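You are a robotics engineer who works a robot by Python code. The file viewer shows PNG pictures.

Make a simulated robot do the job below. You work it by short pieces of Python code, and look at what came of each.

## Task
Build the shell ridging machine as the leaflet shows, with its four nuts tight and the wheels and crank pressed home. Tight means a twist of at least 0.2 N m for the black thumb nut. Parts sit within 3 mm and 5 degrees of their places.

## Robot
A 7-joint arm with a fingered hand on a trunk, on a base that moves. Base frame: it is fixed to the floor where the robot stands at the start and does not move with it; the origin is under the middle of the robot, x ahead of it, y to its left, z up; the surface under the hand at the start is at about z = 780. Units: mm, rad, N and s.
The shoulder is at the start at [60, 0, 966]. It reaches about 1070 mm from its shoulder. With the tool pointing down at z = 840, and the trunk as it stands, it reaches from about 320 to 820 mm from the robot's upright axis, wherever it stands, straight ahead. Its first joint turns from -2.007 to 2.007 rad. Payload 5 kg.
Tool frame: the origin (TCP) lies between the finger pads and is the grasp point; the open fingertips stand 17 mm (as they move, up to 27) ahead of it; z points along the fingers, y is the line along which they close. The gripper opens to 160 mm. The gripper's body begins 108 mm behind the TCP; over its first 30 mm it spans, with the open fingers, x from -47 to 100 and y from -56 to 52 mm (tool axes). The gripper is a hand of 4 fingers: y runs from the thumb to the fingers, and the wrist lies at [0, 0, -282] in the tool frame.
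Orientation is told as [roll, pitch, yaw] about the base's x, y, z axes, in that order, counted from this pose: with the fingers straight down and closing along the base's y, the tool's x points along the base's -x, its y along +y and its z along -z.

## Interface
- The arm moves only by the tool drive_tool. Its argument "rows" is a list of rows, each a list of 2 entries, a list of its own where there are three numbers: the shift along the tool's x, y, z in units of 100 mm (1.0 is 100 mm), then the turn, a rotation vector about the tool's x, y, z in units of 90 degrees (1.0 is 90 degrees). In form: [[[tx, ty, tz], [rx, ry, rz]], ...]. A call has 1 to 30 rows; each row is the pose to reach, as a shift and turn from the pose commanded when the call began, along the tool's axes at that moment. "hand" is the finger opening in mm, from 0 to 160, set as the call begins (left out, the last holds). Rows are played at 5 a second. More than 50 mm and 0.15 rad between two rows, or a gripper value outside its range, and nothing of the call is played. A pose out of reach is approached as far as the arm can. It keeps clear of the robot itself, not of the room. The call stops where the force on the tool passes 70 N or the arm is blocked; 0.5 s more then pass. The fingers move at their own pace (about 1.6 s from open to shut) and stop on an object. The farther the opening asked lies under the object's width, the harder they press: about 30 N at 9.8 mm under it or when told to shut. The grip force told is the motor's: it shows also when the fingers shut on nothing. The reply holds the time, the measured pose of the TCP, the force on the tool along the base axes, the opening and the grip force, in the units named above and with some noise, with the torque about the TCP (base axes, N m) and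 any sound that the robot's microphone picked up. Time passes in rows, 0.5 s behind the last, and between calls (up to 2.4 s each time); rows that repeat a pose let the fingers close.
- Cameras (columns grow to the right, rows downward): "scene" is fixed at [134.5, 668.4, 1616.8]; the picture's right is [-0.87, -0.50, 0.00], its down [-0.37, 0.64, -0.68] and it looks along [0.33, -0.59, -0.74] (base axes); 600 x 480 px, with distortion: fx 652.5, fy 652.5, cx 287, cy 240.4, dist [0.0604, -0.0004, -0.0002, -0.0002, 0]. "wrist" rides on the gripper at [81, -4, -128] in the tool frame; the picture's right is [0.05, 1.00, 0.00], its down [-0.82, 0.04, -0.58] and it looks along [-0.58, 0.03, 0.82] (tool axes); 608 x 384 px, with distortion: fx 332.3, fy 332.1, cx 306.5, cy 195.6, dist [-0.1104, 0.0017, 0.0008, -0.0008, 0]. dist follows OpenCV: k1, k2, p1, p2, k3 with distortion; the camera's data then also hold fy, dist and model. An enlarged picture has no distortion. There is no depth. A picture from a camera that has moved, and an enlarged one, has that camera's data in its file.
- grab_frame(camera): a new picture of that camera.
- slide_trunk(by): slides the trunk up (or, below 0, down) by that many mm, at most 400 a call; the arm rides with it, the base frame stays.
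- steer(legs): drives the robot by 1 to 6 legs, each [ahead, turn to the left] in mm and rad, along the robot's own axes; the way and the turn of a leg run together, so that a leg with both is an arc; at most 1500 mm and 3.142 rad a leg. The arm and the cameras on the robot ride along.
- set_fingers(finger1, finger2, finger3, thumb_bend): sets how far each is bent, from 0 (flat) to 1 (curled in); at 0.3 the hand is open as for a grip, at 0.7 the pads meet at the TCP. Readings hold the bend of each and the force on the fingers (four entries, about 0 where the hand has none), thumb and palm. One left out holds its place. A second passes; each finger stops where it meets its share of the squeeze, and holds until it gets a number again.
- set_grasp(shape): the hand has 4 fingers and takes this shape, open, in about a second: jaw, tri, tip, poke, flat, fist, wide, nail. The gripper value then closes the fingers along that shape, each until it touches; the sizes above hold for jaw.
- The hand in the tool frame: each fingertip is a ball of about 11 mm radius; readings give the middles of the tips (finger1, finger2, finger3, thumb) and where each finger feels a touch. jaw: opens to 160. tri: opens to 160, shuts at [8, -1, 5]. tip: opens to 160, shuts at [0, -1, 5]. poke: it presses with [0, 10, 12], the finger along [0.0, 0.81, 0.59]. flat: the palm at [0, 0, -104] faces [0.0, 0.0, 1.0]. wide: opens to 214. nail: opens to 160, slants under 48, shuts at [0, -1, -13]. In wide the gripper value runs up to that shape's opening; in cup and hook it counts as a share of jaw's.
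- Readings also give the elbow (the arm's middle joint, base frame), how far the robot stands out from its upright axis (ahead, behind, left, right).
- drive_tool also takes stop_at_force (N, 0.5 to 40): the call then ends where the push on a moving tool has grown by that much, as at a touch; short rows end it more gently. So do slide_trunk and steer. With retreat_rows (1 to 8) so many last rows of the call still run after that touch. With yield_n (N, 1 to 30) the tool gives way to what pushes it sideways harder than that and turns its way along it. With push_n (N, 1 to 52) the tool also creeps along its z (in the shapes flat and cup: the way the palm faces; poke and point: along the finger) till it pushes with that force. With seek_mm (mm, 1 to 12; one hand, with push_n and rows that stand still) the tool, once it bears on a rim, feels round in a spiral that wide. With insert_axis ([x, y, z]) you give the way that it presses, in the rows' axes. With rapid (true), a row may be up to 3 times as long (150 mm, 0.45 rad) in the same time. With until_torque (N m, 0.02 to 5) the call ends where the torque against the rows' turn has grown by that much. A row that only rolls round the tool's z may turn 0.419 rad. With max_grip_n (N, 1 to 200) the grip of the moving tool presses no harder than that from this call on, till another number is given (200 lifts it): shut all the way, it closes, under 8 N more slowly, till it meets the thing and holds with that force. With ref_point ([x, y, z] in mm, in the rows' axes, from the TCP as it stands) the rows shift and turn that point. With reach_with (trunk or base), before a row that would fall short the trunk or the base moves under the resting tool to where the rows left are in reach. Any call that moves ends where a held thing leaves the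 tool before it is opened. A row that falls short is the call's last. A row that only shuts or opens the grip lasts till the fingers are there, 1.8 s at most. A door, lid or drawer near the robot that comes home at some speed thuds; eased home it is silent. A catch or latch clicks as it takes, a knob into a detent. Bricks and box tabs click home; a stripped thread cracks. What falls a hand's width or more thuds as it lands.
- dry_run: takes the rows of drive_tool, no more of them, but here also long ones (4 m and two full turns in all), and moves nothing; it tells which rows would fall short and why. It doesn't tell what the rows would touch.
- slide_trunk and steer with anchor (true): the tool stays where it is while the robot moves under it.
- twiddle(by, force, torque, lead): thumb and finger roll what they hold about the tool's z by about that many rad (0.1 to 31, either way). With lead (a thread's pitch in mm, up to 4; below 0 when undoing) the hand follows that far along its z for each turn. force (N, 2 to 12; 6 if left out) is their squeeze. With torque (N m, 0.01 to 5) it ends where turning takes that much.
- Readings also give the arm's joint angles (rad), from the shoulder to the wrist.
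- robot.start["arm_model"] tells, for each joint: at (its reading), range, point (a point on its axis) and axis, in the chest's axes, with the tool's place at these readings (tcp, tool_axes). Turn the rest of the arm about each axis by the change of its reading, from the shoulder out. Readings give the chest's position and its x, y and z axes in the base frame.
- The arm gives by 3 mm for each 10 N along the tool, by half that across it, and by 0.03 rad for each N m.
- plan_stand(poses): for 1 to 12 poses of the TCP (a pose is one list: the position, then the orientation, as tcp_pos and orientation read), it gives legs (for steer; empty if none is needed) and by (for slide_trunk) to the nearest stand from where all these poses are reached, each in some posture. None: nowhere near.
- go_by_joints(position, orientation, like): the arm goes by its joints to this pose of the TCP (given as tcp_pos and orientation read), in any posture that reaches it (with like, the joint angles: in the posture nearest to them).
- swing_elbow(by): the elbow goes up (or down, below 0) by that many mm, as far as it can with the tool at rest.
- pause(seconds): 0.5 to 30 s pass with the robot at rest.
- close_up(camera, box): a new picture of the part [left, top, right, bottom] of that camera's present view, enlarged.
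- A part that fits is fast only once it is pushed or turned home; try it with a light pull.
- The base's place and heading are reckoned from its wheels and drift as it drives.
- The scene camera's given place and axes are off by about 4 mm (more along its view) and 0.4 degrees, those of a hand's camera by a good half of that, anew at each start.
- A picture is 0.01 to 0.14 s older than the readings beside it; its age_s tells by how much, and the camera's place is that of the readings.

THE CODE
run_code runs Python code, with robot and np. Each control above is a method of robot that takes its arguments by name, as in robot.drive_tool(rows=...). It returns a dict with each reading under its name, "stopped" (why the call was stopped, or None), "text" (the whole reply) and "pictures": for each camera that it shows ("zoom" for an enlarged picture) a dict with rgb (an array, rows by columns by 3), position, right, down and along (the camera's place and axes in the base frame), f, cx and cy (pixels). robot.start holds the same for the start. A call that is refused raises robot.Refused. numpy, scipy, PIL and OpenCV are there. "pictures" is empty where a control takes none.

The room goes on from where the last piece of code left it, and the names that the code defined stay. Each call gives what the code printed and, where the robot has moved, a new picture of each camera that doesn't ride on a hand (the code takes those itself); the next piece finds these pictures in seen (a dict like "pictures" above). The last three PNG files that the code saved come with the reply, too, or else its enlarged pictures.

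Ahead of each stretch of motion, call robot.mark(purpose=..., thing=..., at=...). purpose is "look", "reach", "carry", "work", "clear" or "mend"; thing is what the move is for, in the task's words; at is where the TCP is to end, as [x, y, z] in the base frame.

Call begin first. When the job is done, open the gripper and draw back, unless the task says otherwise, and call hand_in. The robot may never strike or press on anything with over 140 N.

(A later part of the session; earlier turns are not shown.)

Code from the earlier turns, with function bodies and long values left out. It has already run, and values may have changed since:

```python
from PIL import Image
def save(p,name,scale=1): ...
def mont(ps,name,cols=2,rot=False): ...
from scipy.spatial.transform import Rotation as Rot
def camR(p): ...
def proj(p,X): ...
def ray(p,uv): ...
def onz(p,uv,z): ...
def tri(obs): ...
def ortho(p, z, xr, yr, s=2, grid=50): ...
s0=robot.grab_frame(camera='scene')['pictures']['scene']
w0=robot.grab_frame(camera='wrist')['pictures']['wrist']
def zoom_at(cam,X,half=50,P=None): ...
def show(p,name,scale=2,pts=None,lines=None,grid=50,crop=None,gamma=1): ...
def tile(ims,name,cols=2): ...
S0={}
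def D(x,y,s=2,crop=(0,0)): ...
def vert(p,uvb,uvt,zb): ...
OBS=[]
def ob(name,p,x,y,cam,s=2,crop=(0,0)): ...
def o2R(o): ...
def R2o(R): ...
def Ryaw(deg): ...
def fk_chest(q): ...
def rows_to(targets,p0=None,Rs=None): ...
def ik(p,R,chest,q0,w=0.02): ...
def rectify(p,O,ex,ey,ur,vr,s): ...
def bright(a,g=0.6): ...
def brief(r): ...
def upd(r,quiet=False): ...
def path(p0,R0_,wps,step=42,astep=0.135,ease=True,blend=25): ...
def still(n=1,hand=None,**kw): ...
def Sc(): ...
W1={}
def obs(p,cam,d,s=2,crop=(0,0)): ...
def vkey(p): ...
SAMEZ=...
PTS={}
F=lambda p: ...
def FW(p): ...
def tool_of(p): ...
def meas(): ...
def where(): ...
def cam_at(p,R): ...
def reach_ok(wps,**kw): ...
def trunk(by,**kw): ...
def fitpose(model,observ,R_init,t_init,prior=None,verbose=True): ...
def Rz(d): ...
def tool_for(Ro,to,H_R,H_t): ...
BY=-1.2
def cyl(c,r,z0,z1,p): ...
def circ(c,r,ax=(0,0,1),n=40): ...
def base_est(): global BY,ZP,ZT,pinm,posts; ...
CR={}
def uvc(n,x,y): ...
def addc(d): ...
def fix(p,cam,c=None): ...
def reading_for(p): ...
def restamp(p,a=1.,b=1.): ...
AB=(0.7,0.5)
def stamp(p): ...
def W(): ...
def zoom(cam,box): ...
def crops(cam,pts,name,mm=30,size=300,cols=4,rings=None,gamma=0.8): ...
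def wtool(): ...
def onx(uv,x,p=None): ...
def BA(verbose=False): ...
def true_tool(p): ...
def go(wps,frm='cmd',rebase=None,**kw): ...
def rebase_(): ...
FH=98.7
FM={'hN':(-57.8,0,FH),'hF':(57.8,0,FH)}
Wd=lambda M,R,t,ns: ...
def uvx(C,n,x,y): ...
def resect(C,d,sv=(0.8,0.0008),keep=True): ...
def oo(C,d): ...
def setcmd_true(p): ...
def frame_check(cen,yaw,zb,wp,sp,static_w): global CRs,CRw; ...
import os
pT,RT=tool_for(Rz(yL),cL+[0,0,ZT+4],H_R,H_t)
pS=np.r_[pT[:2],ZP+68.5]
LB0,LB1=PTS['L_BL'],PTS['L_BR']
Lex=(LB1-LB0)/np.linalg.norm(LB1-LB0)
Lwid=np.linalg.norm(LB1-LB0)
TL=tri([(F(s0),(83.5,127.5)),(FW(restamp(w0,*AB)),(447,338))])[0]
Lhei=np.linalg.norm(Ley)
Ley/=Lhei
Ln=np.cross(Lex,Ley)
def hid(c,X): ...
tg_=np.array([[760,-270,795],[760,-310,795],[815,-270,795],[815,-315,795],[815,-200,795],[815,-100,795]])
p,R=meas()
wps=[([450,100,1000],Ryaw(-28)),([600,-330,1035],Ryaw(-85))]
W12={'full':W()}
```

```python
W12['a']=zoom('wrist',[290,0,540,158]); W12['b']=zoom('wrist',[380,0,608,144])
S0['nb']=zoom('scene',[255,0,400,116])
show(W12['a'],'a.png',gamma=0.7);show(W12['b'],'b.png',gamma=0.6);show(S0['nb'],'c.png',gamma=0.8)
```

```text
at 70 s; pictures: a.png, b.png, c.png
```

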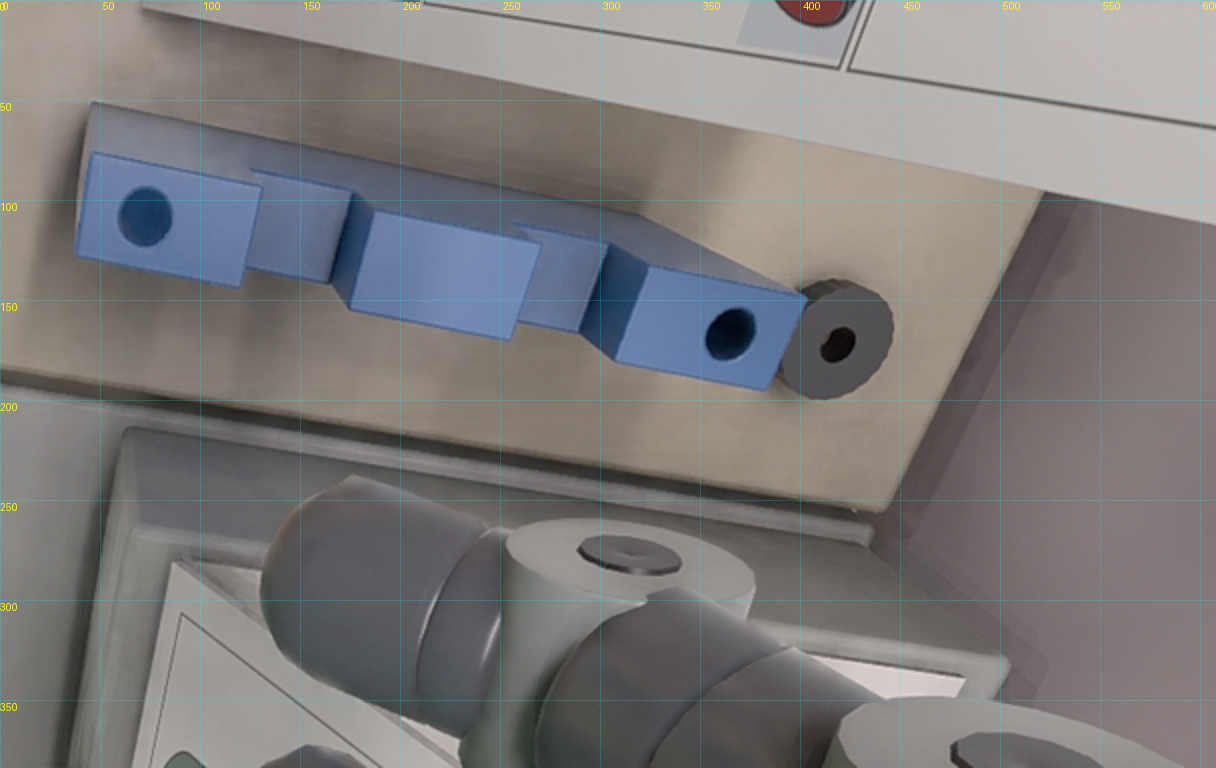

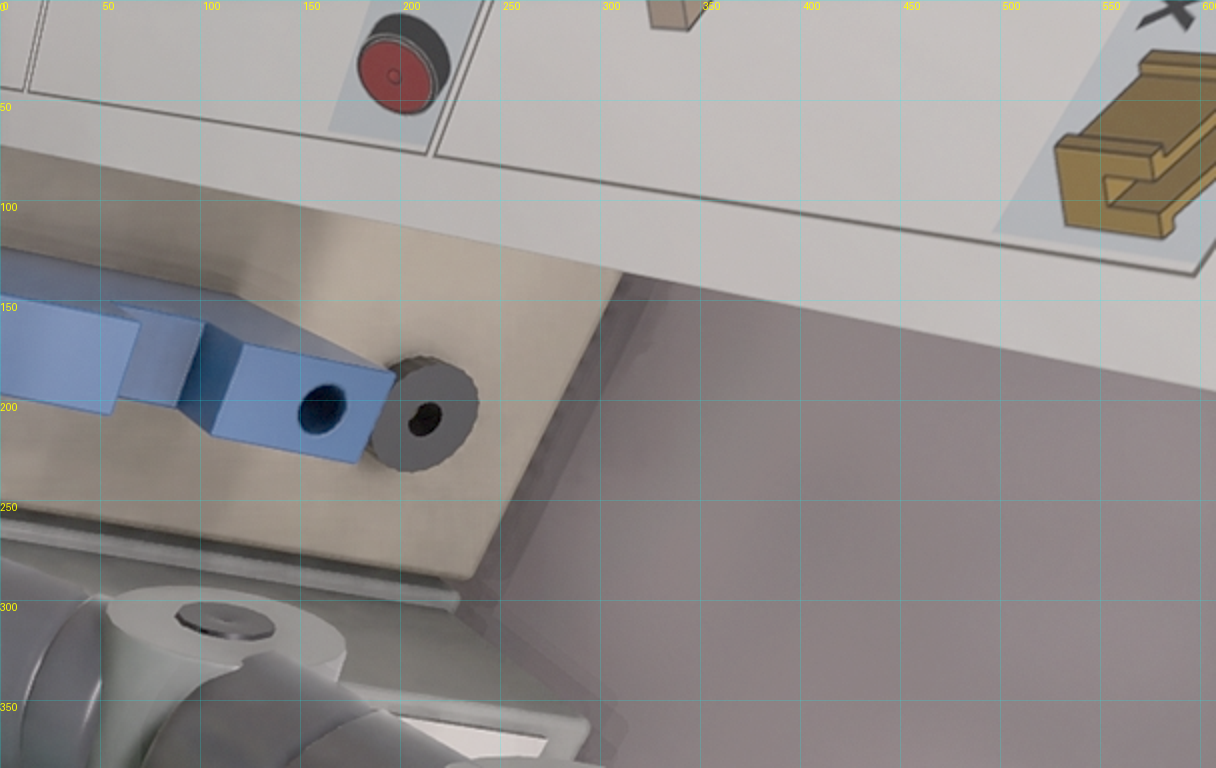

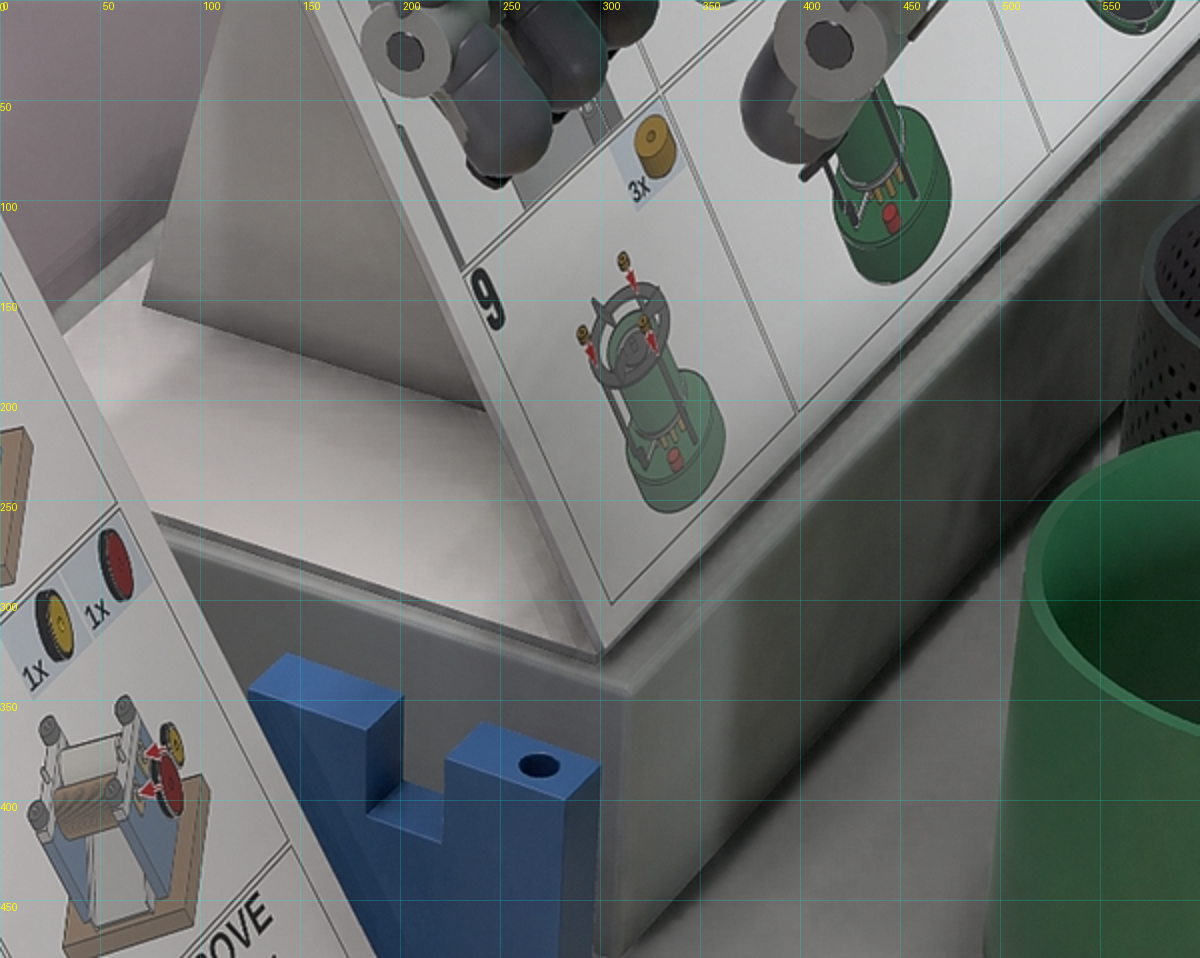

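```python
obs(W12['a'],'wrist',{'f2_h':(145,216),'f2_h2':(731,335),'f2_c1':(92,152),'f2_c2':(76,255),'f2_s1':(262,186),'f2_s2':(241,288),'f2_s3':(376,210),'f2_s4':(348,310),'f2_s5':(541,243),'f2_s6':(510,341),'f2_b1':(91,101),'N_g':(182,614),'N_BL':(174,562)})
obs(S0['nb'],'scene',{'N_g':(612,604),'N_BL':(603,652)})
OBS.append(('N_g','wrist',restamp(W1['f2'],*AB),D(159,540)))
SAMEZ[0].append('f2_h2')
BA(True); base_est()
for n in ['f2_h','f2_h2','N_g','N_BL','L_BR','f2_b1']: print(n,PTS[n])
pa=FW(W12['a']);pb=FW(W12['b'])
nutD=onz(pa,D(838,345),PTS['nutA'][2]); print('nutD',nutD,'table corner',onz(pa,D(885,512),782),onz(pa,D(1043,191),782))
zb=PTS['N_BL'][2]-4; print('box',onz(pb,D(590,720),zb),onz(pa,D(135,532),zb),'wall?',onz(pb,D(628,725),zb))
LB0,LB1=PTS['L_BL'],PTS['L_BR']
def onplane(p,uv,P0,n):
    v=ray(p,uv);o=np.array(p['position']);return o+v*((P0-o)@n)/(v@n)
print('leaflet edge',onplane(pb,D(0,146),LB1,Ln),onplane(pb,D(1215,392),LB1,Ln))
print('nb edge',onplane(F(S0['nb']),D(312,0),PTS['N_BL'],Ln),onplane(F(S0['nb']),D(1199,30),PTS['N_BL'],Ln), 'fin',onz(F(S0['nb']),D(143,305),zb+3),onz(F(S0['nb']),D(484,410),zb+3))
bx={'b1':[380,276,480,356],'b2':[206,203,306,283],'b3':[150,303,250,383],'b4':[15,233,115,313],'fr':[215,300,345,404]}
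for k,v in bx.items(): S0[k]=zoom('scene',v)
tile([show(S0[k],None,4,crop=[225,165,375,315],grid=25) for k in ['b1','b2','b3','b4']],'a.png')
```

```text
scene [0.73 1.54 5.77] [-0.29 -0.05 -0.3 ] sd [1.04 1.89 2.25] 
wrist [ 0.16  0.58 -0.97] [-0.22 -0.01 -0.23] sd [0.42 1.56 2.23] [0.04 0.05 0.06] 
focal% [-0. -0.] [0. 0.] rms 0.174 cost 47.4
[ 280.8 -136.3 1041.5] [ 0.45  0.18 -0.14] [ 0.01 -0.01 -0.01]
[ 293.6   22.  1102. ] [-0.33 -0.5   0.03] [-0.   -0.02  0.06]
[300.4 200.1 991.9] [-0.02  0.02  0.75] [-0.05 -0.    0.04]
[ 303.1  200.4 1102.8] [ 0.19 -0.43 -0.18] [-0.01  0.03 -0.06]
[ 312.6  264.9 1154.3] [-0.52  0.12 -0.54] [ 0.01 -0.    0.01]
[ 314.8  257.8 1141.1] [ 0.33 -0.2   0.47] [-0.01 -0.01 -0.01]
[ 362.9  -29.1 1179.9] [0.23 0.3  0.25] [-0.03 -0.02 -0.01]
[ 422.4  123.9 1003.5] [0.38 0.22 0.56] [ 0.05 -0.   -0.04]
[ 465.    12.3 1215.4] [-0.08  0.21 -0.7 ] [ 0.01  0.03 -0.  ]
[ 509.3  191.4 1089.6] [-0.26  0.47 -0.88] [0.03 0.   0.01]
[ 588.3 -249.3 1164.7] [-0.37 -0.37  0.26] [-0.01  0.01  0.01]
bad [('f1_bot', 'wrist', 0.8), ('f1_b1', 'wrist', 0.65), ('f1_bot', 'wrist', 0.55), ('hop_c1', 'wrist', 0.42), ('hop_t2', 'wrist', 0.41)]
{'A': array([441.88, 263.2 ]), 'B': array([325.94, 265.57]), 'C': array([323.44, 137.6 ]), 'D': array([439.3 , 135.26])} 938.666513840957 806.1000181708885 [448.54 199.16 806.1 ] -1.1505557888859113 115.92646977485369 127.98286954624966
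f2_h [ 603.35 -288.16  880.35]
f2_h2 [ 719.4  -293.21  880.18]
N_g [ 624.67 -367.4   872.05]
N_BL [ 621.83 -358.48  864.45]
L_BR [ 601.25 -258.82  785.29]
f2_b1 [ 592.05 -278.97  781.05]
nutD [ 786.48 -304.86  795.42] table corner [ 826.53 -347.15  782.  ] [ 827.93 -265.87  782.  ]
box [ 823.69 -356.39  860.45] [ 612.22 -354.32  860.45] wall? [ 833.78 -356.37  860.45]
leaflet edge [ 646.3  -258.31  862.43] [ 740.76 -257.22 1024.15]
nb edge [ 706.04 -363.   1008.5 ] [ 621.43 -730.75  855.95] fin [ 801.72 -444.25  863.45] [ 699.18 -442.5   863.45]
at 70 s; pictures: a.png
```

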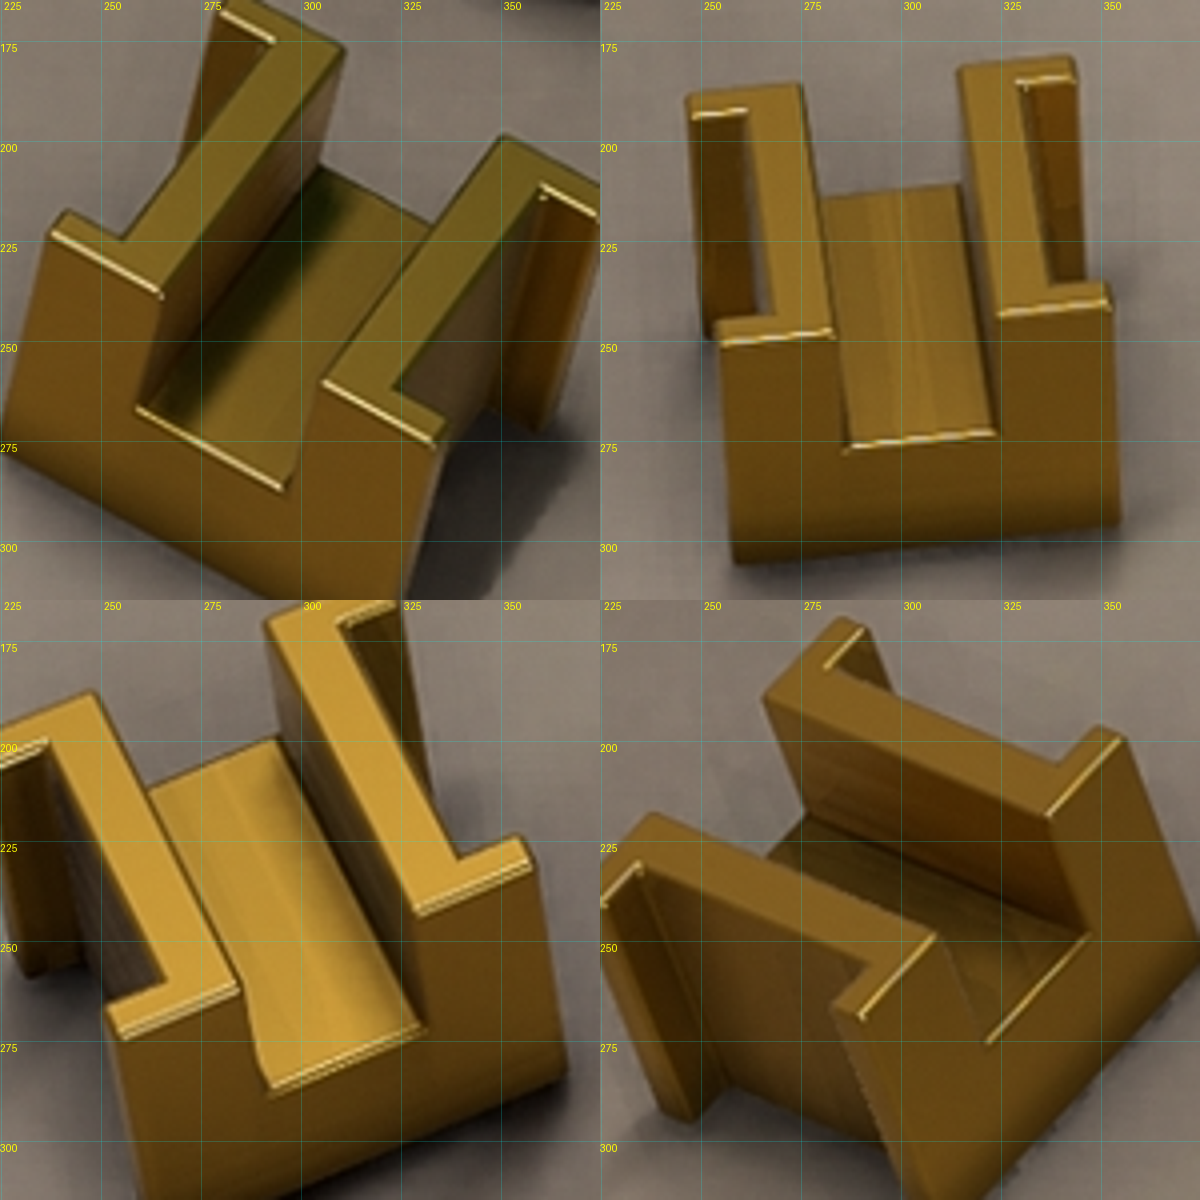

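```python
c2=(PTS['f2_h']+PTS['f2_h2'])/2; u2=PTS['f2_h2']-PTS['f2_h']; u2[2]=0; u2/=np.linalg.norm(u2); y2=np.degrees(np.arctan2(u2[1],u2[0])); print(c2,y2)
n2=np.array([-u2[1],u2[0],0])
g=c2-57.5*u2-0.8*n2; g[2]=875; Rg2=Ryaw(y2-180)
setcmd_true(W12['a'])
wps=[([590,-300,985],Ryaw(-150)),(g+[-5,0,60],Rg2),(g+[0,0,32],Rg2,20)]
if reach_ok(wps): r=go(wps,hand=30,hold=2); where()
pts=Wd(FM,Rz(y2),np.r_[c2[:2],c2[2]-FH],['hN','s2L','s2R','s3L'])
pts={'f2_h':PTS['f2_h'],'f2_s3':PTS['f2_s3'],'f2_s4':PTS['f2_s4'],'red':PTS['red']}
W13={'full':W()}; show(W13['full'],'a.png',grid=0); crops('wrist',pts,'b.png',mm=24,gamma=0.6); CRw=dict(CR)
```

```text
[ 661.38 -290.68  880.26] -2.493436700534002
t=73.4 p=[603.1, -288.1, 909.5] o=[ -0.06   0.   177.1 ] F=[0.0, 0.4, 0.2] T=[-0.01, -0.01, 0.01] w=29.2 gf=0.0 ff=[0.0, 0.0, 0.0, 0.0, 0.0, 0.0] q=[0.234, 0.611, -0.367, 1.468, -0.133, 1.3, 0.613]
  mean force: [0.23, -0.06, -0.45] | joints allow a turn about the tool's z of: [3.84, -4.014]
at [ 603.14 -287.93  909.37] [ -0.03  -0.06 177.16]
at 73 s; pictures: scene, a.png, b.png
```

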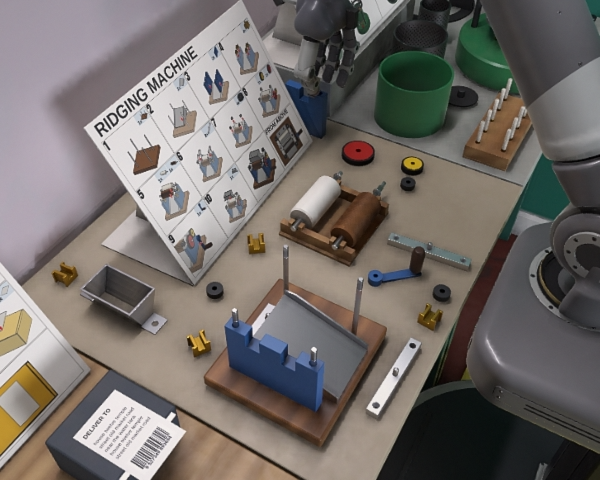

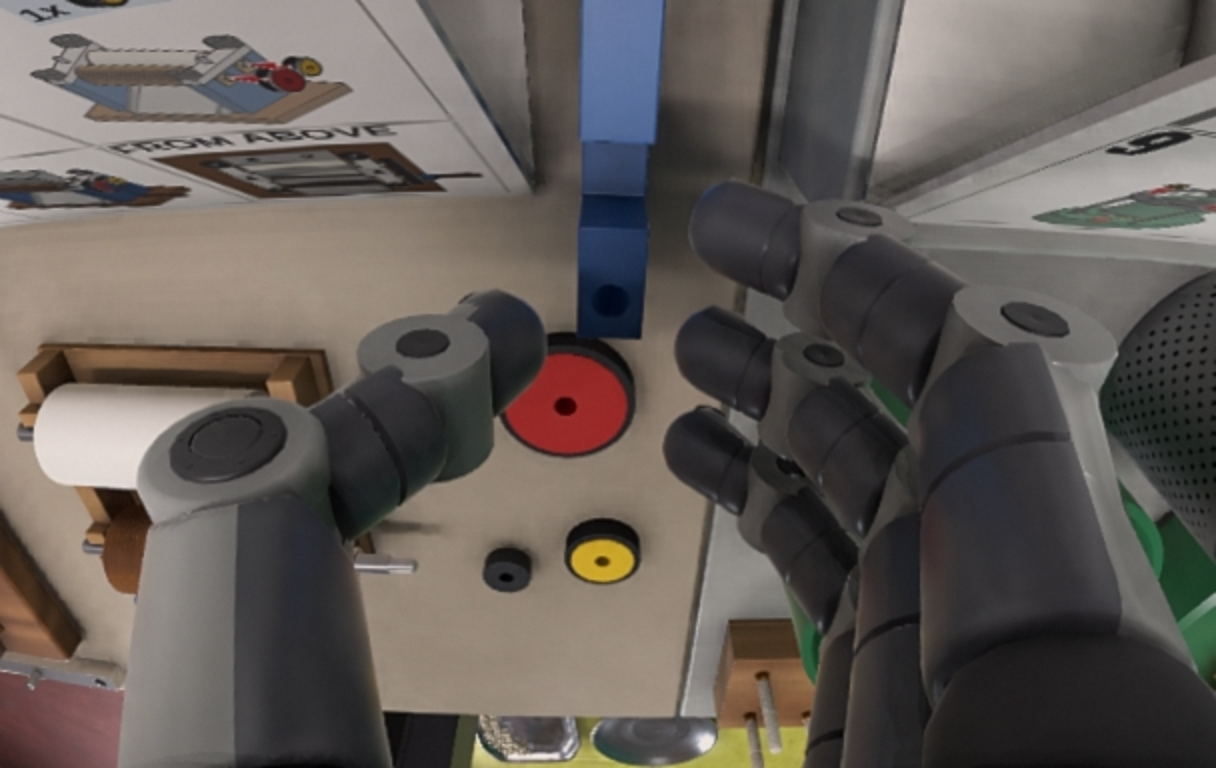

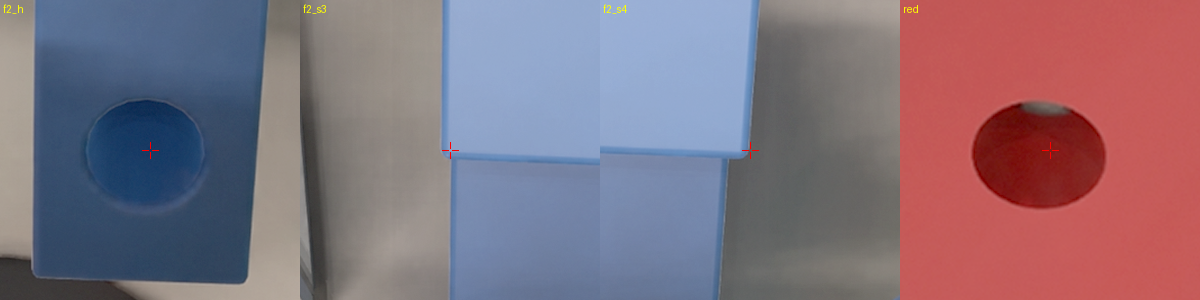

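```python
addc({'f2_h':(145,154),'f2_s3':(442,158),'f2_s4':(746,159),'red':(1039,154)})
r=go([(g,Rg2,5)],ease=False,stop_at_force=4)
if not r['stopped']:
    r=still(4,hand=6,max_grip_n=30); where()
    robot.mark(purpose='carry',thing='second side frame',at=list(map(float,g-48*u2+7*n2)))
    r=go([(g-48*u2+7*n2,Rg2,5)],ease=False,stop_at_force=12); where()
W13={'full':W()}; show(W13['full'],'a.png',grid=0)
```

```text
t=75.3 p=[602.8, -288.3, 875.3] o=[ -0.06   0.   177.1 ] F=[0.4, -0.8, 0.2] T=[0.0, -0.02, -0.01] w=29.2 gf=0.0 ff=[0.1, 0.0, 0.1, 0.0, 0.1, 0.1] q=[0.239, 0.646, -0.356, 1.504, -0.089, 1.216, 0.63]
  joints allow a turn about the tool's z of: [3.84, -4.189]
t=77.0 p=[603.6, -288.0, 877.2] o=[  0.17   0.   177.27] F=[1.2, 0.4, 0.5] T=[-0.05, -0.02, 0.05] w=7.9 gf=8.7 ff=[2.3, 7.3, 0.0, 0.1, 6.2, 0.0] q=[0.237, 0.646, -0.358, 1.504, -0.091, 1.215, 0.63]
  mean force: [0.29, -0.19, 0.05] | touch: [[20.4, 11.8, 1.5], [-0.7, 12.3, 7.5], -, [-0.4, -2.6, 4.2]] | joints allow a turn about the tool's z of: [3.84, -4.189]
at [ 603.16 -287.77  876.88] [  0.19  -0.01 177.25]
t=80.2 p=[556.1, -279.7, 876.9] o=[  0.     0.   177.22] F=[-1.3, -0.9, -0.4] T=[0.02, -0.01, -0.03] w=8.7 gf=7.2 ff=[1.0, 6.0, 0.0, 0.0, 5.9, 0.0] q=[0.229, 0.539, -0.372, 1.681, -0.079, 1.129, 0.63]
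  touch: [[21.7, 11.7, 4.8], [0.2, 10.3, 6.5], -, [0.1, -7.1, 3.9]] | joints allow a turn about the tool's z of: [4.014, -4.189]
at [ 555.74 -278.92  876.53] [ -0.02  -0.09 177.24]
at 80 s; pictures: scene, a.png
```

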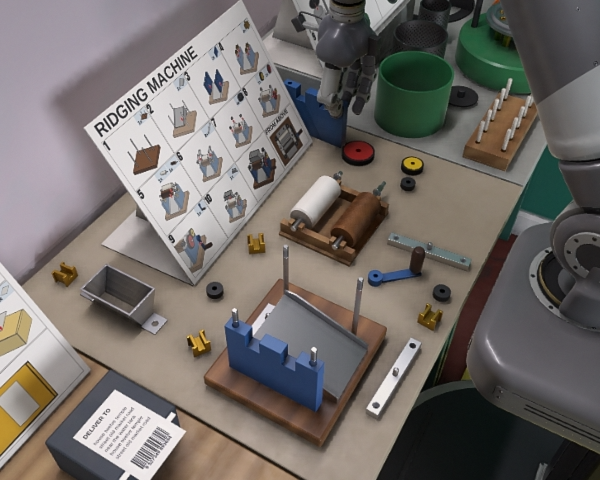

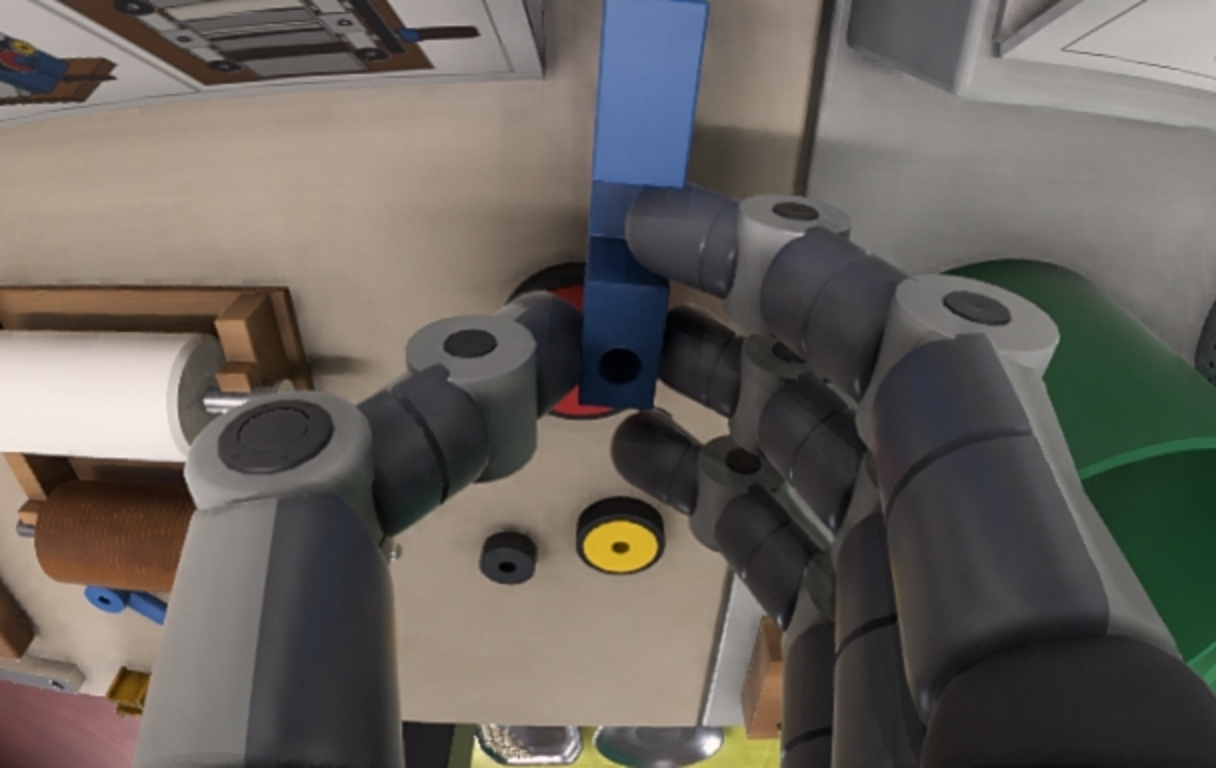

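```python
robot.mark(purpose='reach',thing='second side frame',at=[602,-285,854])
still(3,hand=32); rebase_()
Rg=Rz(-5.5); tg=np.array([556,-280.5,c2[2]-FH])+Rg@[57.5,0,0]
crops('wrist',dict(Wd(FM,Rg,tg,['hN','s2L','s2R']),yel=PTS['yel']),'a.png',mm=30,gamma=0.55); CRw=dict(CR)
crops('scene',Wd(FM,Rg,tg,['e0Lb','s3L','s3R','s4L']),'b.png',mm=30,gamma=0.55); CRs=dict(CR)
tile([Image.open('a.png'),Image.open('b.png')],'c.png',1); os.remove('a.png'); os.remove('b.png')
```

```text
t=82.5 p=[555.2, -278.9, 876.2] o=[  0.     0.   177.22] F=[0.6, -1.1, -0.4] T=[-0.01, -0.01, -0.02] w=30.8 gf=0.0 ff=[0.0, 0.1, 0.0, 0.0, 0.0, 0.0] q=[0.229, 0.539, -0.372, 1.681, -0.079, 1.127, 0.628]
  mean force: [-0.36, 0.09, -0.58] | joints allow a turn about the tool's z of: [4.014, -4.189]
at 83 s; pictures: scene, c.png
```

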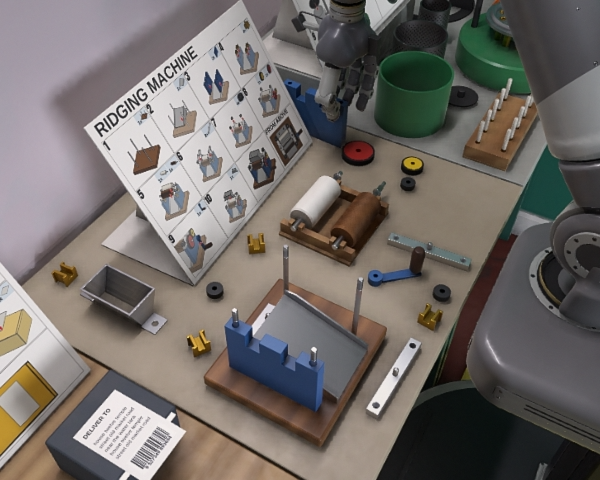

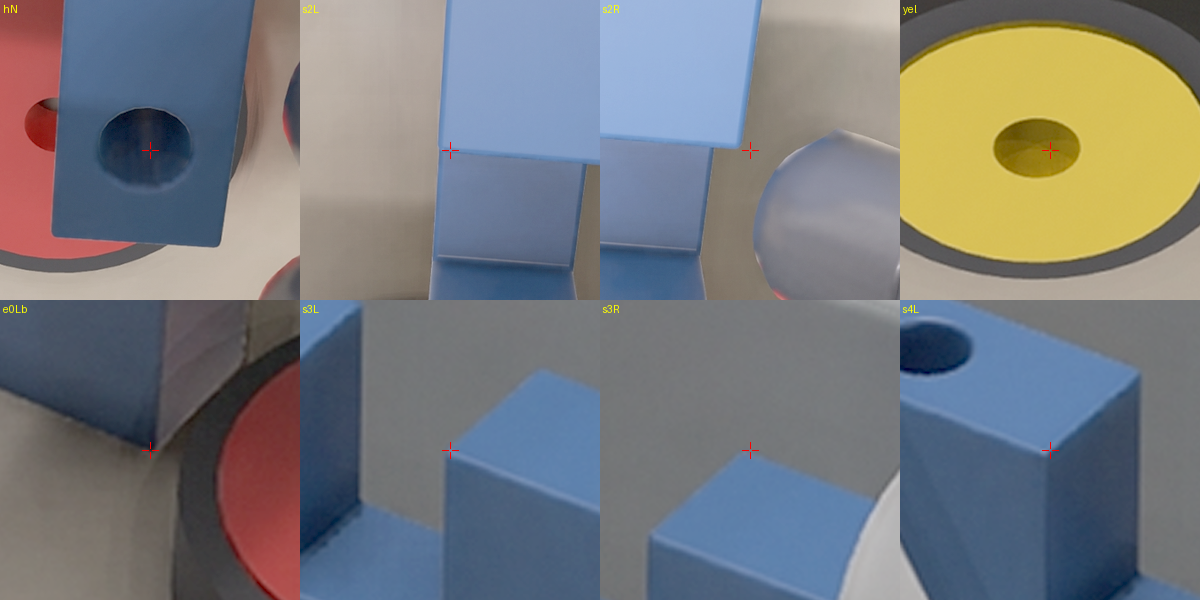

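```python
o_=oo(CRw,{'hN':(144,150),'s2L':(439,148),'s2R':(741,149)})+oo(CRs,{'e0Lb':(155,151),'s3L':(446,156),'s3R':(743,150),'s4L':(1046,158)})
Rf_,tf_=fitpose(FM,o_,Rg,tg,prior=[5,5,0.5,0.002,0.002,0.1])
y2=np.degrees(Rot.from_matrix(Rf_).as_euler('xyz')[2]); g=tf_+Rf_@[-11,-0.5,0]; g[2]=853; Rg2=Ryaw(y2-180); print(g)
r=go([(g,Rg2,5)],ease=False,stop_at_force=4); where()
if not r['stopped']:
    r=still(4,hand=4,max_grip_n=36); print(r['fingertips']); rebase_()
    if min(r['finger forces'][:3])>4:
        robot.mark(purpose='carry',thing='second side frame',at=[370.5,136.5,878])
        p,R=meas()
        wps=[(p+[-2,0,20],R,12),(p+[-25,3,75],R),([520,-200,1010],Ryaw(BY-180)),([400,60,1028],Ryaw(BY-180)),([370.5,136,1028],Ryaw(BY-180))]
        if reach_ok(wps): r=go(wps,hold=3); where(); print(r['fingertips'])
W14={'full':W()}; show(W14['full'],'a.png',grid=0)
```

```text
t [ 612.98 -285.3   781.65] rpy [-0.17  0.17 -5.11] res mm [ 0.02  0.13  0.24  0.26  0.07  0.05 -0.27 -0.07 -0.13 -0.07  0.08  0.46 -0.22 -0.15]
[ 601.98 -284.82  853.  ]
t=85.1 p=[603.9, -285.6, 853.3] o=[ -0.23  -0.06 174.64] F=[-0.2, 0.3, 0.2] T=[0.01, 0.03, 0.0] w=30.8 gf=0.1 ff=[0.0, 0.0, 0.0, 0.2, 0.1, 0.1] q=[0.234, 0.672, -0.361, 1.524, -0.051, 1.166, 0.675]
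  joints allow a turn about the tool's z of: [3.84, -4.189]
at [ 603.65 -285.54  853.42] [ -0.2    0.   174.69]
t=86.9 p=[602.1, -286.3, 851.9] o=[ -0.11   0.17 174.81] F=[-0.1, -0.8, -0.6] T=[-0.07, 0.02, 0.01] w=13.1 gf=27.9 ff=[8.5, 8.6, 8.6, 0.1, 25.3, 0.0] q=[0.232, 0.672, -0.361, 1.527, -0.049, 1.161, 0.677]
  mean force: [0.17, -0.12, 0.21] | touch: [[29.8, 7.8, 5.8], [0.4, 9.2, 6.7], [-30.1, 9.6, 6.5], [0.0, -8.4, 4.2]] | joints allow a turn about the tool's z of: [3.84, -4.189]
[[29.7, 15.7, 6.5], [-0.4, 17.3, 6.3], [-30.1, 16.6, 6.1], [0.0, -18.8, 3.7]]
t=91.6 p=[370.3, 135.1, 1029.0] o=[ -0.11   0.   178.93] F=[0.7, -0.6, -5.1] T=[0.0, 0.07, 0.01] w=13.2 gf=27.4 ff=[8.0, 7.9, 8.1, 0.0, 24.0, 0.0] q=[-0.33, -0.206, 0.073, 2.169, -0.379, 1.393, 1.59]
  mean force: [0.01, 0.46, -5.91] | touch: [[30.8, 7.6, 5.5], [0.5, 9.1, 6.7], [-29.8, 9.0, 6.1], [0.2, -9.5, 3.9]] | joints allow a turn about the tool's z of: [1.396, -4.712]
at [ 370.27  135.43 1029.3 ] [ -0.05  -0.07 178.9 ]
[[29.7, 15.7, 6.5], [-0.4, 17.3, 6.3], [-30.1, 16.6, 6.1], [0.0, -18.8, 3.7]]
at 92 s; pictures: scene, a.png
```

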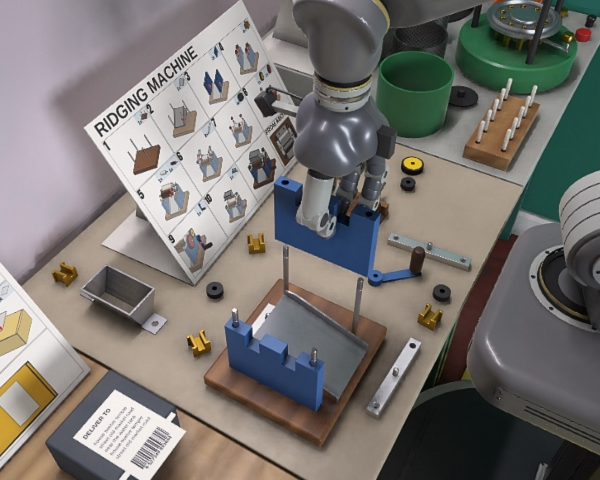

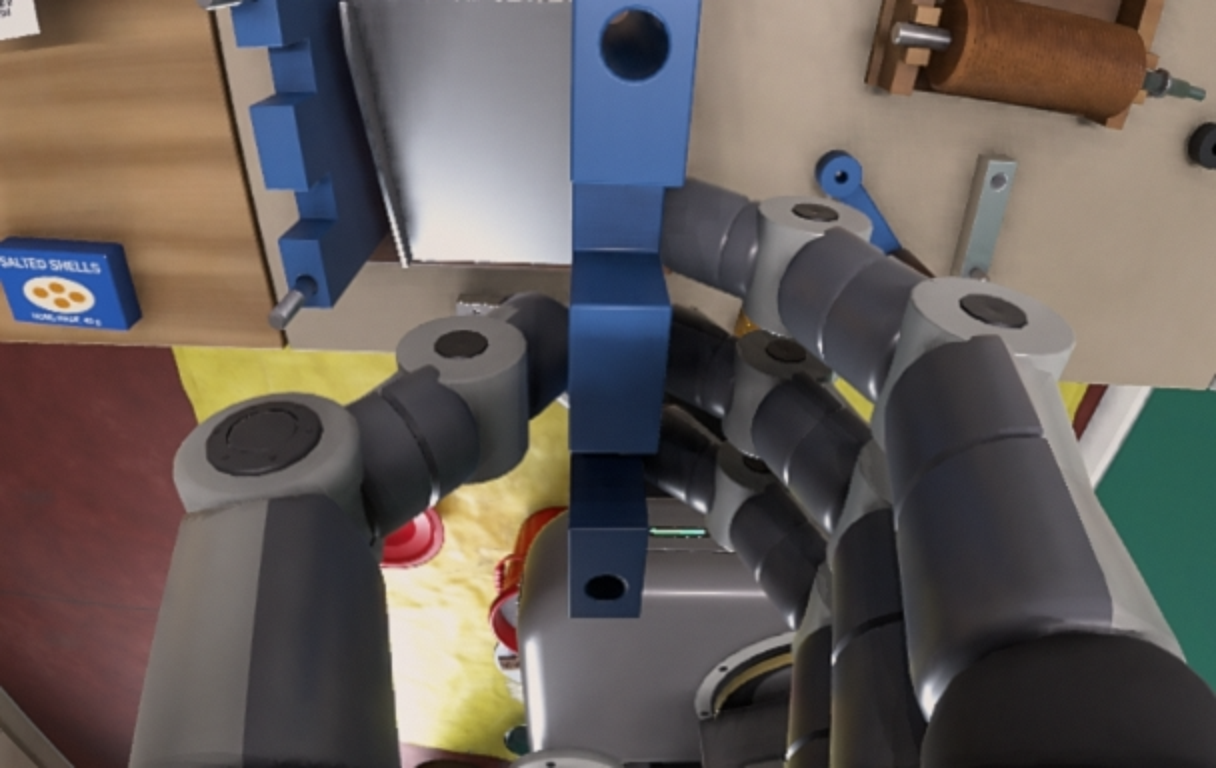

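```python
def both(wp,sp,mm=(20,24),gam=(0.55,0.7),rw=None,rs=None):
    global CRw,CRs
    crops('wrist',wp,'x1.png',mm=mm[0],gamma=gam[0],rings=rw); CRw=dict(CR)
    crops('scene',sp,'x2.png',mm=mm[1],gamma=gam[1],rings=rs)
    a,b=Image.open('x1.png'),Image.open('x2.png')
    CRs={n:(*v[:6],v[6]+a.height) for n,v in CR.items()}
    M=Image.new('RGB',(1200,a.height+b.height)); M.paste(a,(0,0)); M.paste(b,(0,a.height)); M.save('c.png'); os.remove('x1.png'); os.remove('x2.png')
pt,Rt=meas(); Rg=Rz(-1.1); tg=pt+Rg@[11,0,-70.5]
wp=Wd(FM,Rg,tg,['hF','hN','s4L','s4R','e0L'])
for n in ['postB','crank_h','bar2_h1']: wp[n]=PTS[n]
both(wp,Wd(FM,Rg,tg,['hF','e1L','e1Lb','e0Lb','e0Rb','e0L','s4L','e1R']))
```

```text
at 92 s; pictures: c.png
```

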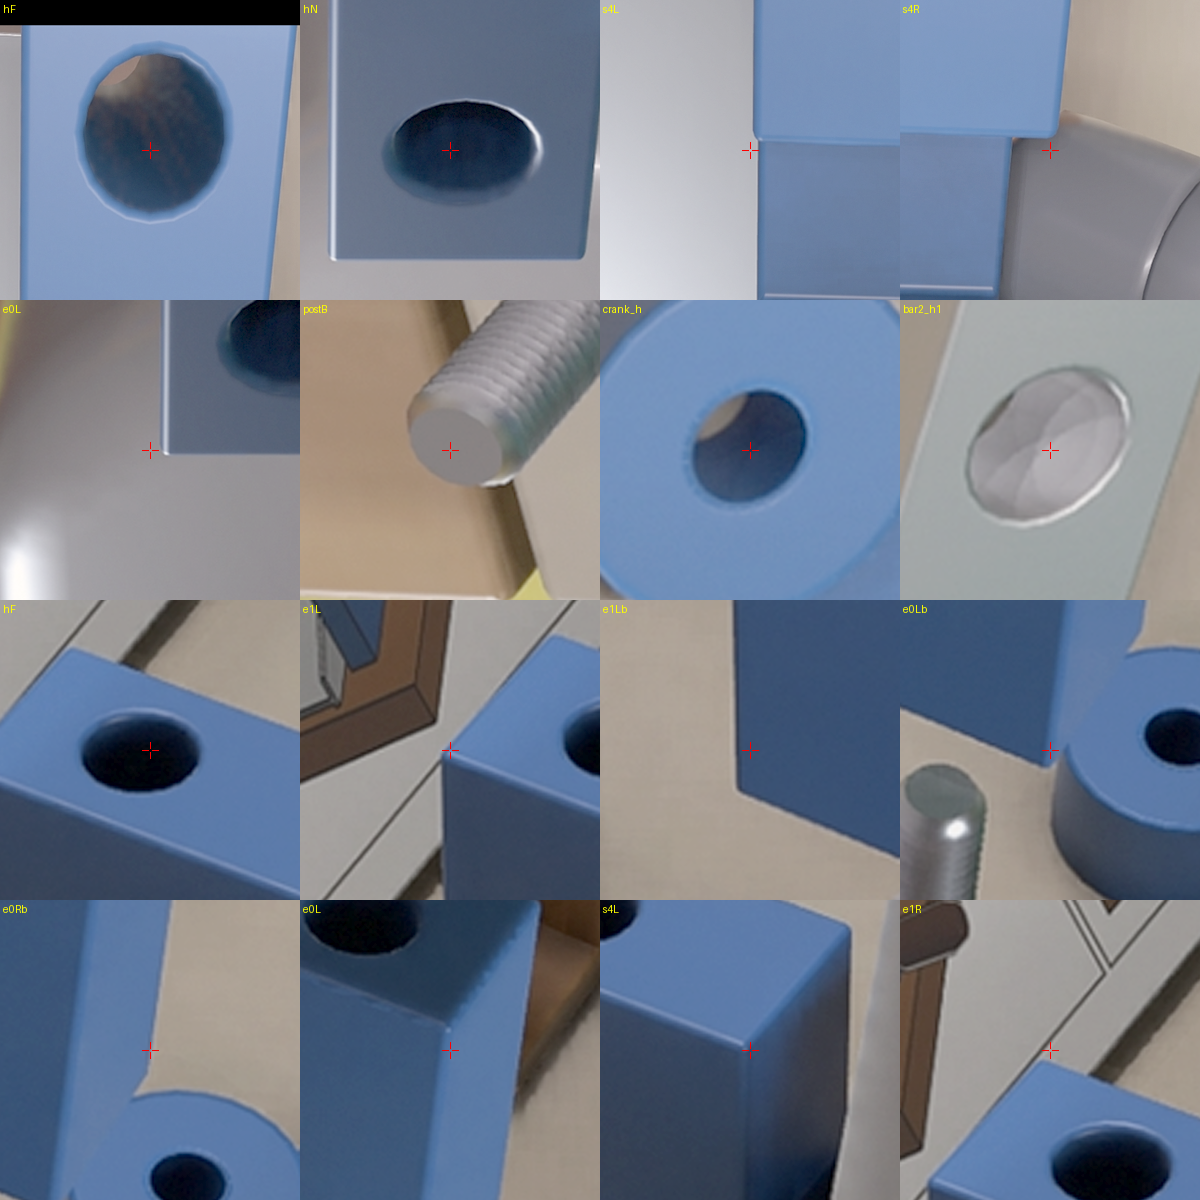

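```python
resect(CRw,{'postB':(456,446),'crank_h':(749,446),'bar2_h1':(1049,446)})
o_=oo(CRw,{'hF':(155,132),'hN':(464,152),'s4L':(754,139),'s4R':(1057,138),'e0L':(162,454)})+oo(CRs,{'hF':(141,750),'e1L':(442,755),'e1Lb':(737,791),'e0Lb':(1046,769),'e0L':(449,1028),'s4L':(744,1047),'e1R':(1042,1060)})
Rf_,tf_=fitpose(FM,o_,Rg,tg)
pt,Rt=true_tool(CRw['hN'][0]); H_R,H_t=Rt.T@Rf_,Rt.T@(tf_-pt); print(H_t)
cR=np.r_[(PTS['postC']+PTS['postD'])[:2]/2,0]; v=PTS['postD']-PTS['postC']; yR=np.degrees(np.arctan2(v[1],v[0])); print(cR,yR)
pT,RT=tool_for(Rz(yR),cR+[0,0,ZT+4],H_R,H_t); print(pT,np.degrees(R2o(RT)),'now',pt,np.degrees(R2o(Rt)))
setcmd_true(CRw['hN'][0])
r=go([(pT,RT)],step=6,hold=3,rebase=False); where()
Rg=Rz(yR); tg=cR+[0,0,ZT+4]
wp=Wd(FM,Rg,tg,['hF','hN']); wp.update({n:PTS[n] for n in ['postB','crank_h']})
both(wp,Wd(FM,Rg,tg,['hF','e1Lb','e0Lb','e0L']))
```

```text
view [-0.13  0.31 -0.4 ] [ 0.01  0.   -0.01] res [-0.05 -0.01  0.08  0.02 -0.03  0.  ]
t [380.4  138.75 959.01] rpy [ 2.27  0.93 -0.82] res mm [-0.1   0.26 -0.09 -0.15  0.13 -0.15 -0.18 -0.39  0.04  0.26  0.2   0.32  0.14 -0.16 -0.11 -0.09 -0.05 -0.11 -0.05 -0.05  0.03  0.    0.07 -0.04]
[10.21 -3.31 70.8 ]
[381.34 136.47   0.  ] -1.157033759939983
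[ 370.06  136.18 1013.38] [  2.21   0.86 178.59] now [ 370.23  135.57 1029.82] [ -0.05  -0.08 178.89]
t=93.1 p=[371.2, 137.2, 1014.0] o=[  2.23   0.8  178.88] F=[0.2, 0.0, -5.0] T=[0.02, 0.06, 0.02] w=12.9 gf=28.1 ff=[8.3, 8.1, 8.9, 0.0, 25.3, 0.0] q=[-0.333, -0.188, 0.105, 2.197, -0.4, 1.339, 1.66]
  mean force: [-0.11, -0.29, -5.98] | touch: [[30.5, 7.9, 5.9], [-0.5, 9.3, 6.2], [-29.7, 9.8, 6.2], [0.7, -9.0, 3.7]] | joints allow a turn about the tool's z of: [1.396, -4.712]
at [ 370.74  137.04 1013.8 ] [  2.21   0.83 178.91]
at 93 s; pictures: scene, c.png
```

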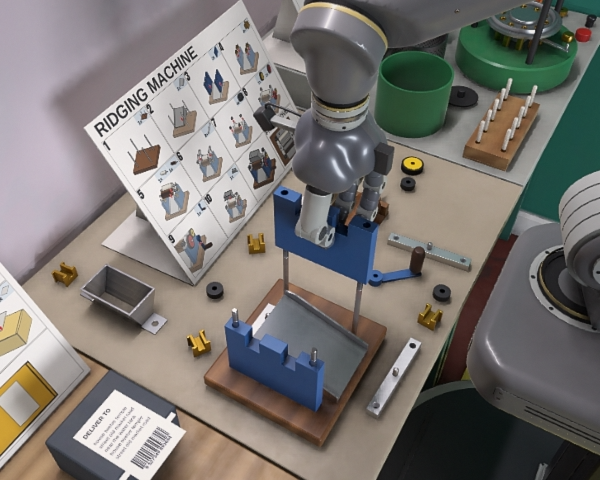

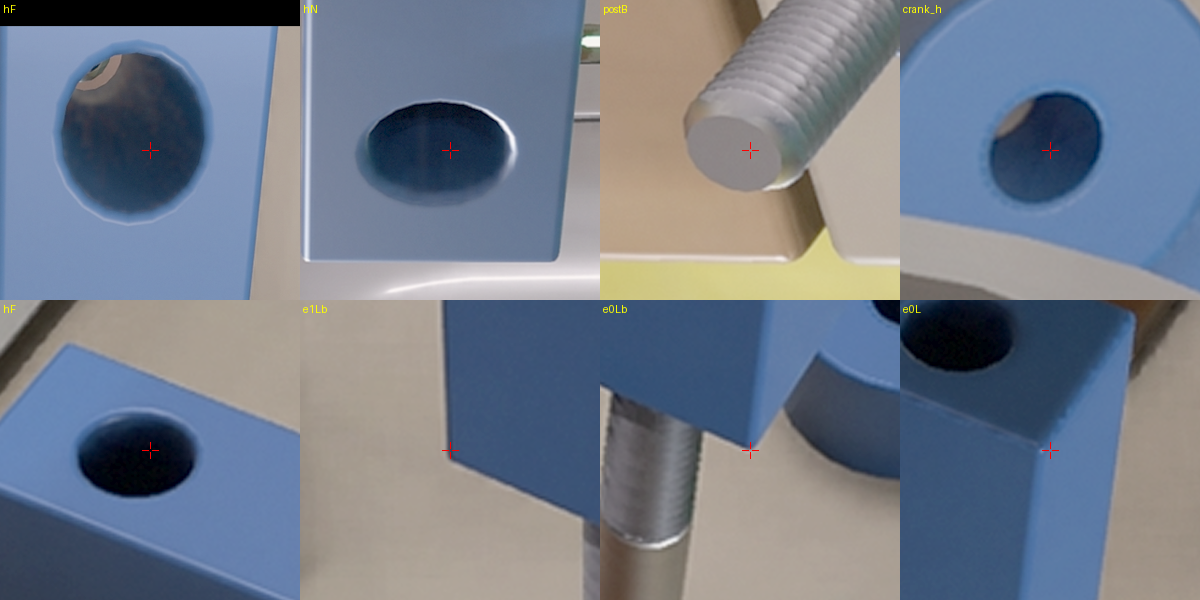

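```python
resect(CRw,{'postB':(734,153),'crank_h':(1046,148)})
o_=oo(CRw,{'hF':(133,133),'hN':(438,154)})+oo(CRs,{'hF':(138,453),'e1Lb':(448,459),'e0Lb':(751,449),'e0L':(1040,445)})
Rf_,tf_=fitpose(FM,o_,Rg,tg)
pt,Rt=true_tool(CRw['hN'][0]); H_R,H_t=Rt.T@Rf_,Rt.T@(tf_-pt); print(H_t)
pT,RT=tool_for(Rz(yR),cR+[0,0,ZT+4],H_R,H_t); print(pT,np.degrees(R2o(RT)),'now',pt,np.degrees(R2o(Rt)))
setcmd_true(CRw['hN'][0])
r=go([(pT+[0,0,-1],RT,1.5),(pT+[0,0,-20],RT,3)],ease=False,stop_at_force=5); where()
if not r['stopped']:
    pS=pT+[0,0,ZP-ZT-4]
    r=go([(pS+[0,0,-3],RT,5)],ease=False,stop_at_force=9); where(); print(pS)
```

```text
view [ 0.52 -0.2   0.83] [ 0.   -0.01 -0.01] res [ 0.05 -0.05 -0.02  0.04]
t [381.31 136.83 942.67] rpy [-0.06  0.45 -1.05] res mm [ 0.08 -0.03 -0.05  0.07  0.04  0.18 -0.04 -0.01 -0.09 -0.08  0.06 -0.02]
[ 9.84 -3.3  70.43]
[ 369.93  136.06 1012.94] [  2.16   1.27 178.8 ] now [ 370.45  136.47 1013.03] [  2.22   0.82 178.91]
t=95.1 p=[370.3, 136.5, 992.6] o=[  1.95   1.38 178.42] F=[-1.2, 0.6, -5.1] T=[-0.01, 0.11, 0.03] w=13.0 gf=27.4 ff=[8.2, 8.0, 9.1, 0.0, 25.5, 0.0] q=[-0.33, -0.175, 0.11, 2.239, -0.375, 1.258, 1.7]
  touch: [[29.6, 8.4, 5.5], [0.6, 9.8, 5.5], [-29.9, 9.0, 6.1], [0.2, -8.6, 3.8]] | joints allow a turn about the tool's z of: [1.396, -4.887]
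at [370.66 136.8  993.19] [  2.     1.35 178.52]
t=100.6 p=[370.6, 136.0, 879.1] o=[  1.95   1.38 178.53] F=[0.4, -0.6, -4.5] T=[0.03, 0.07, 0.03] w=13.5 gf=29.1 ff=[8.9, 8.7, 9.3, 0.0, 26.7, 0.0] q=[-0.323, 0.01, 0.129, 2.395, -0.288, 0.85, 1.876]
  STOPPED: stopped in row 24: the force on the tool changed by as much as was asked; the commanded pose now lies on the row's line, as far along as the tool got
  touch: [[30.7, 8.8, 5.5], [-0.3, 8.1, 6.2], [-29.7, 10.0, 6.0], [0.2, -9.5, 3.7]] | joints allow a turn about the tool's z of: [1.047, -4.887] | stopped in row 24: the force on the tool changed by as much as was asked; the commanded pose now lies on the row's line, as far along as the tool got
at [370.55 136.66 879.24] [  2.03   1.36 178.52]
[369.93 136.06 876.37]
at 101 s; pictures: scene
```

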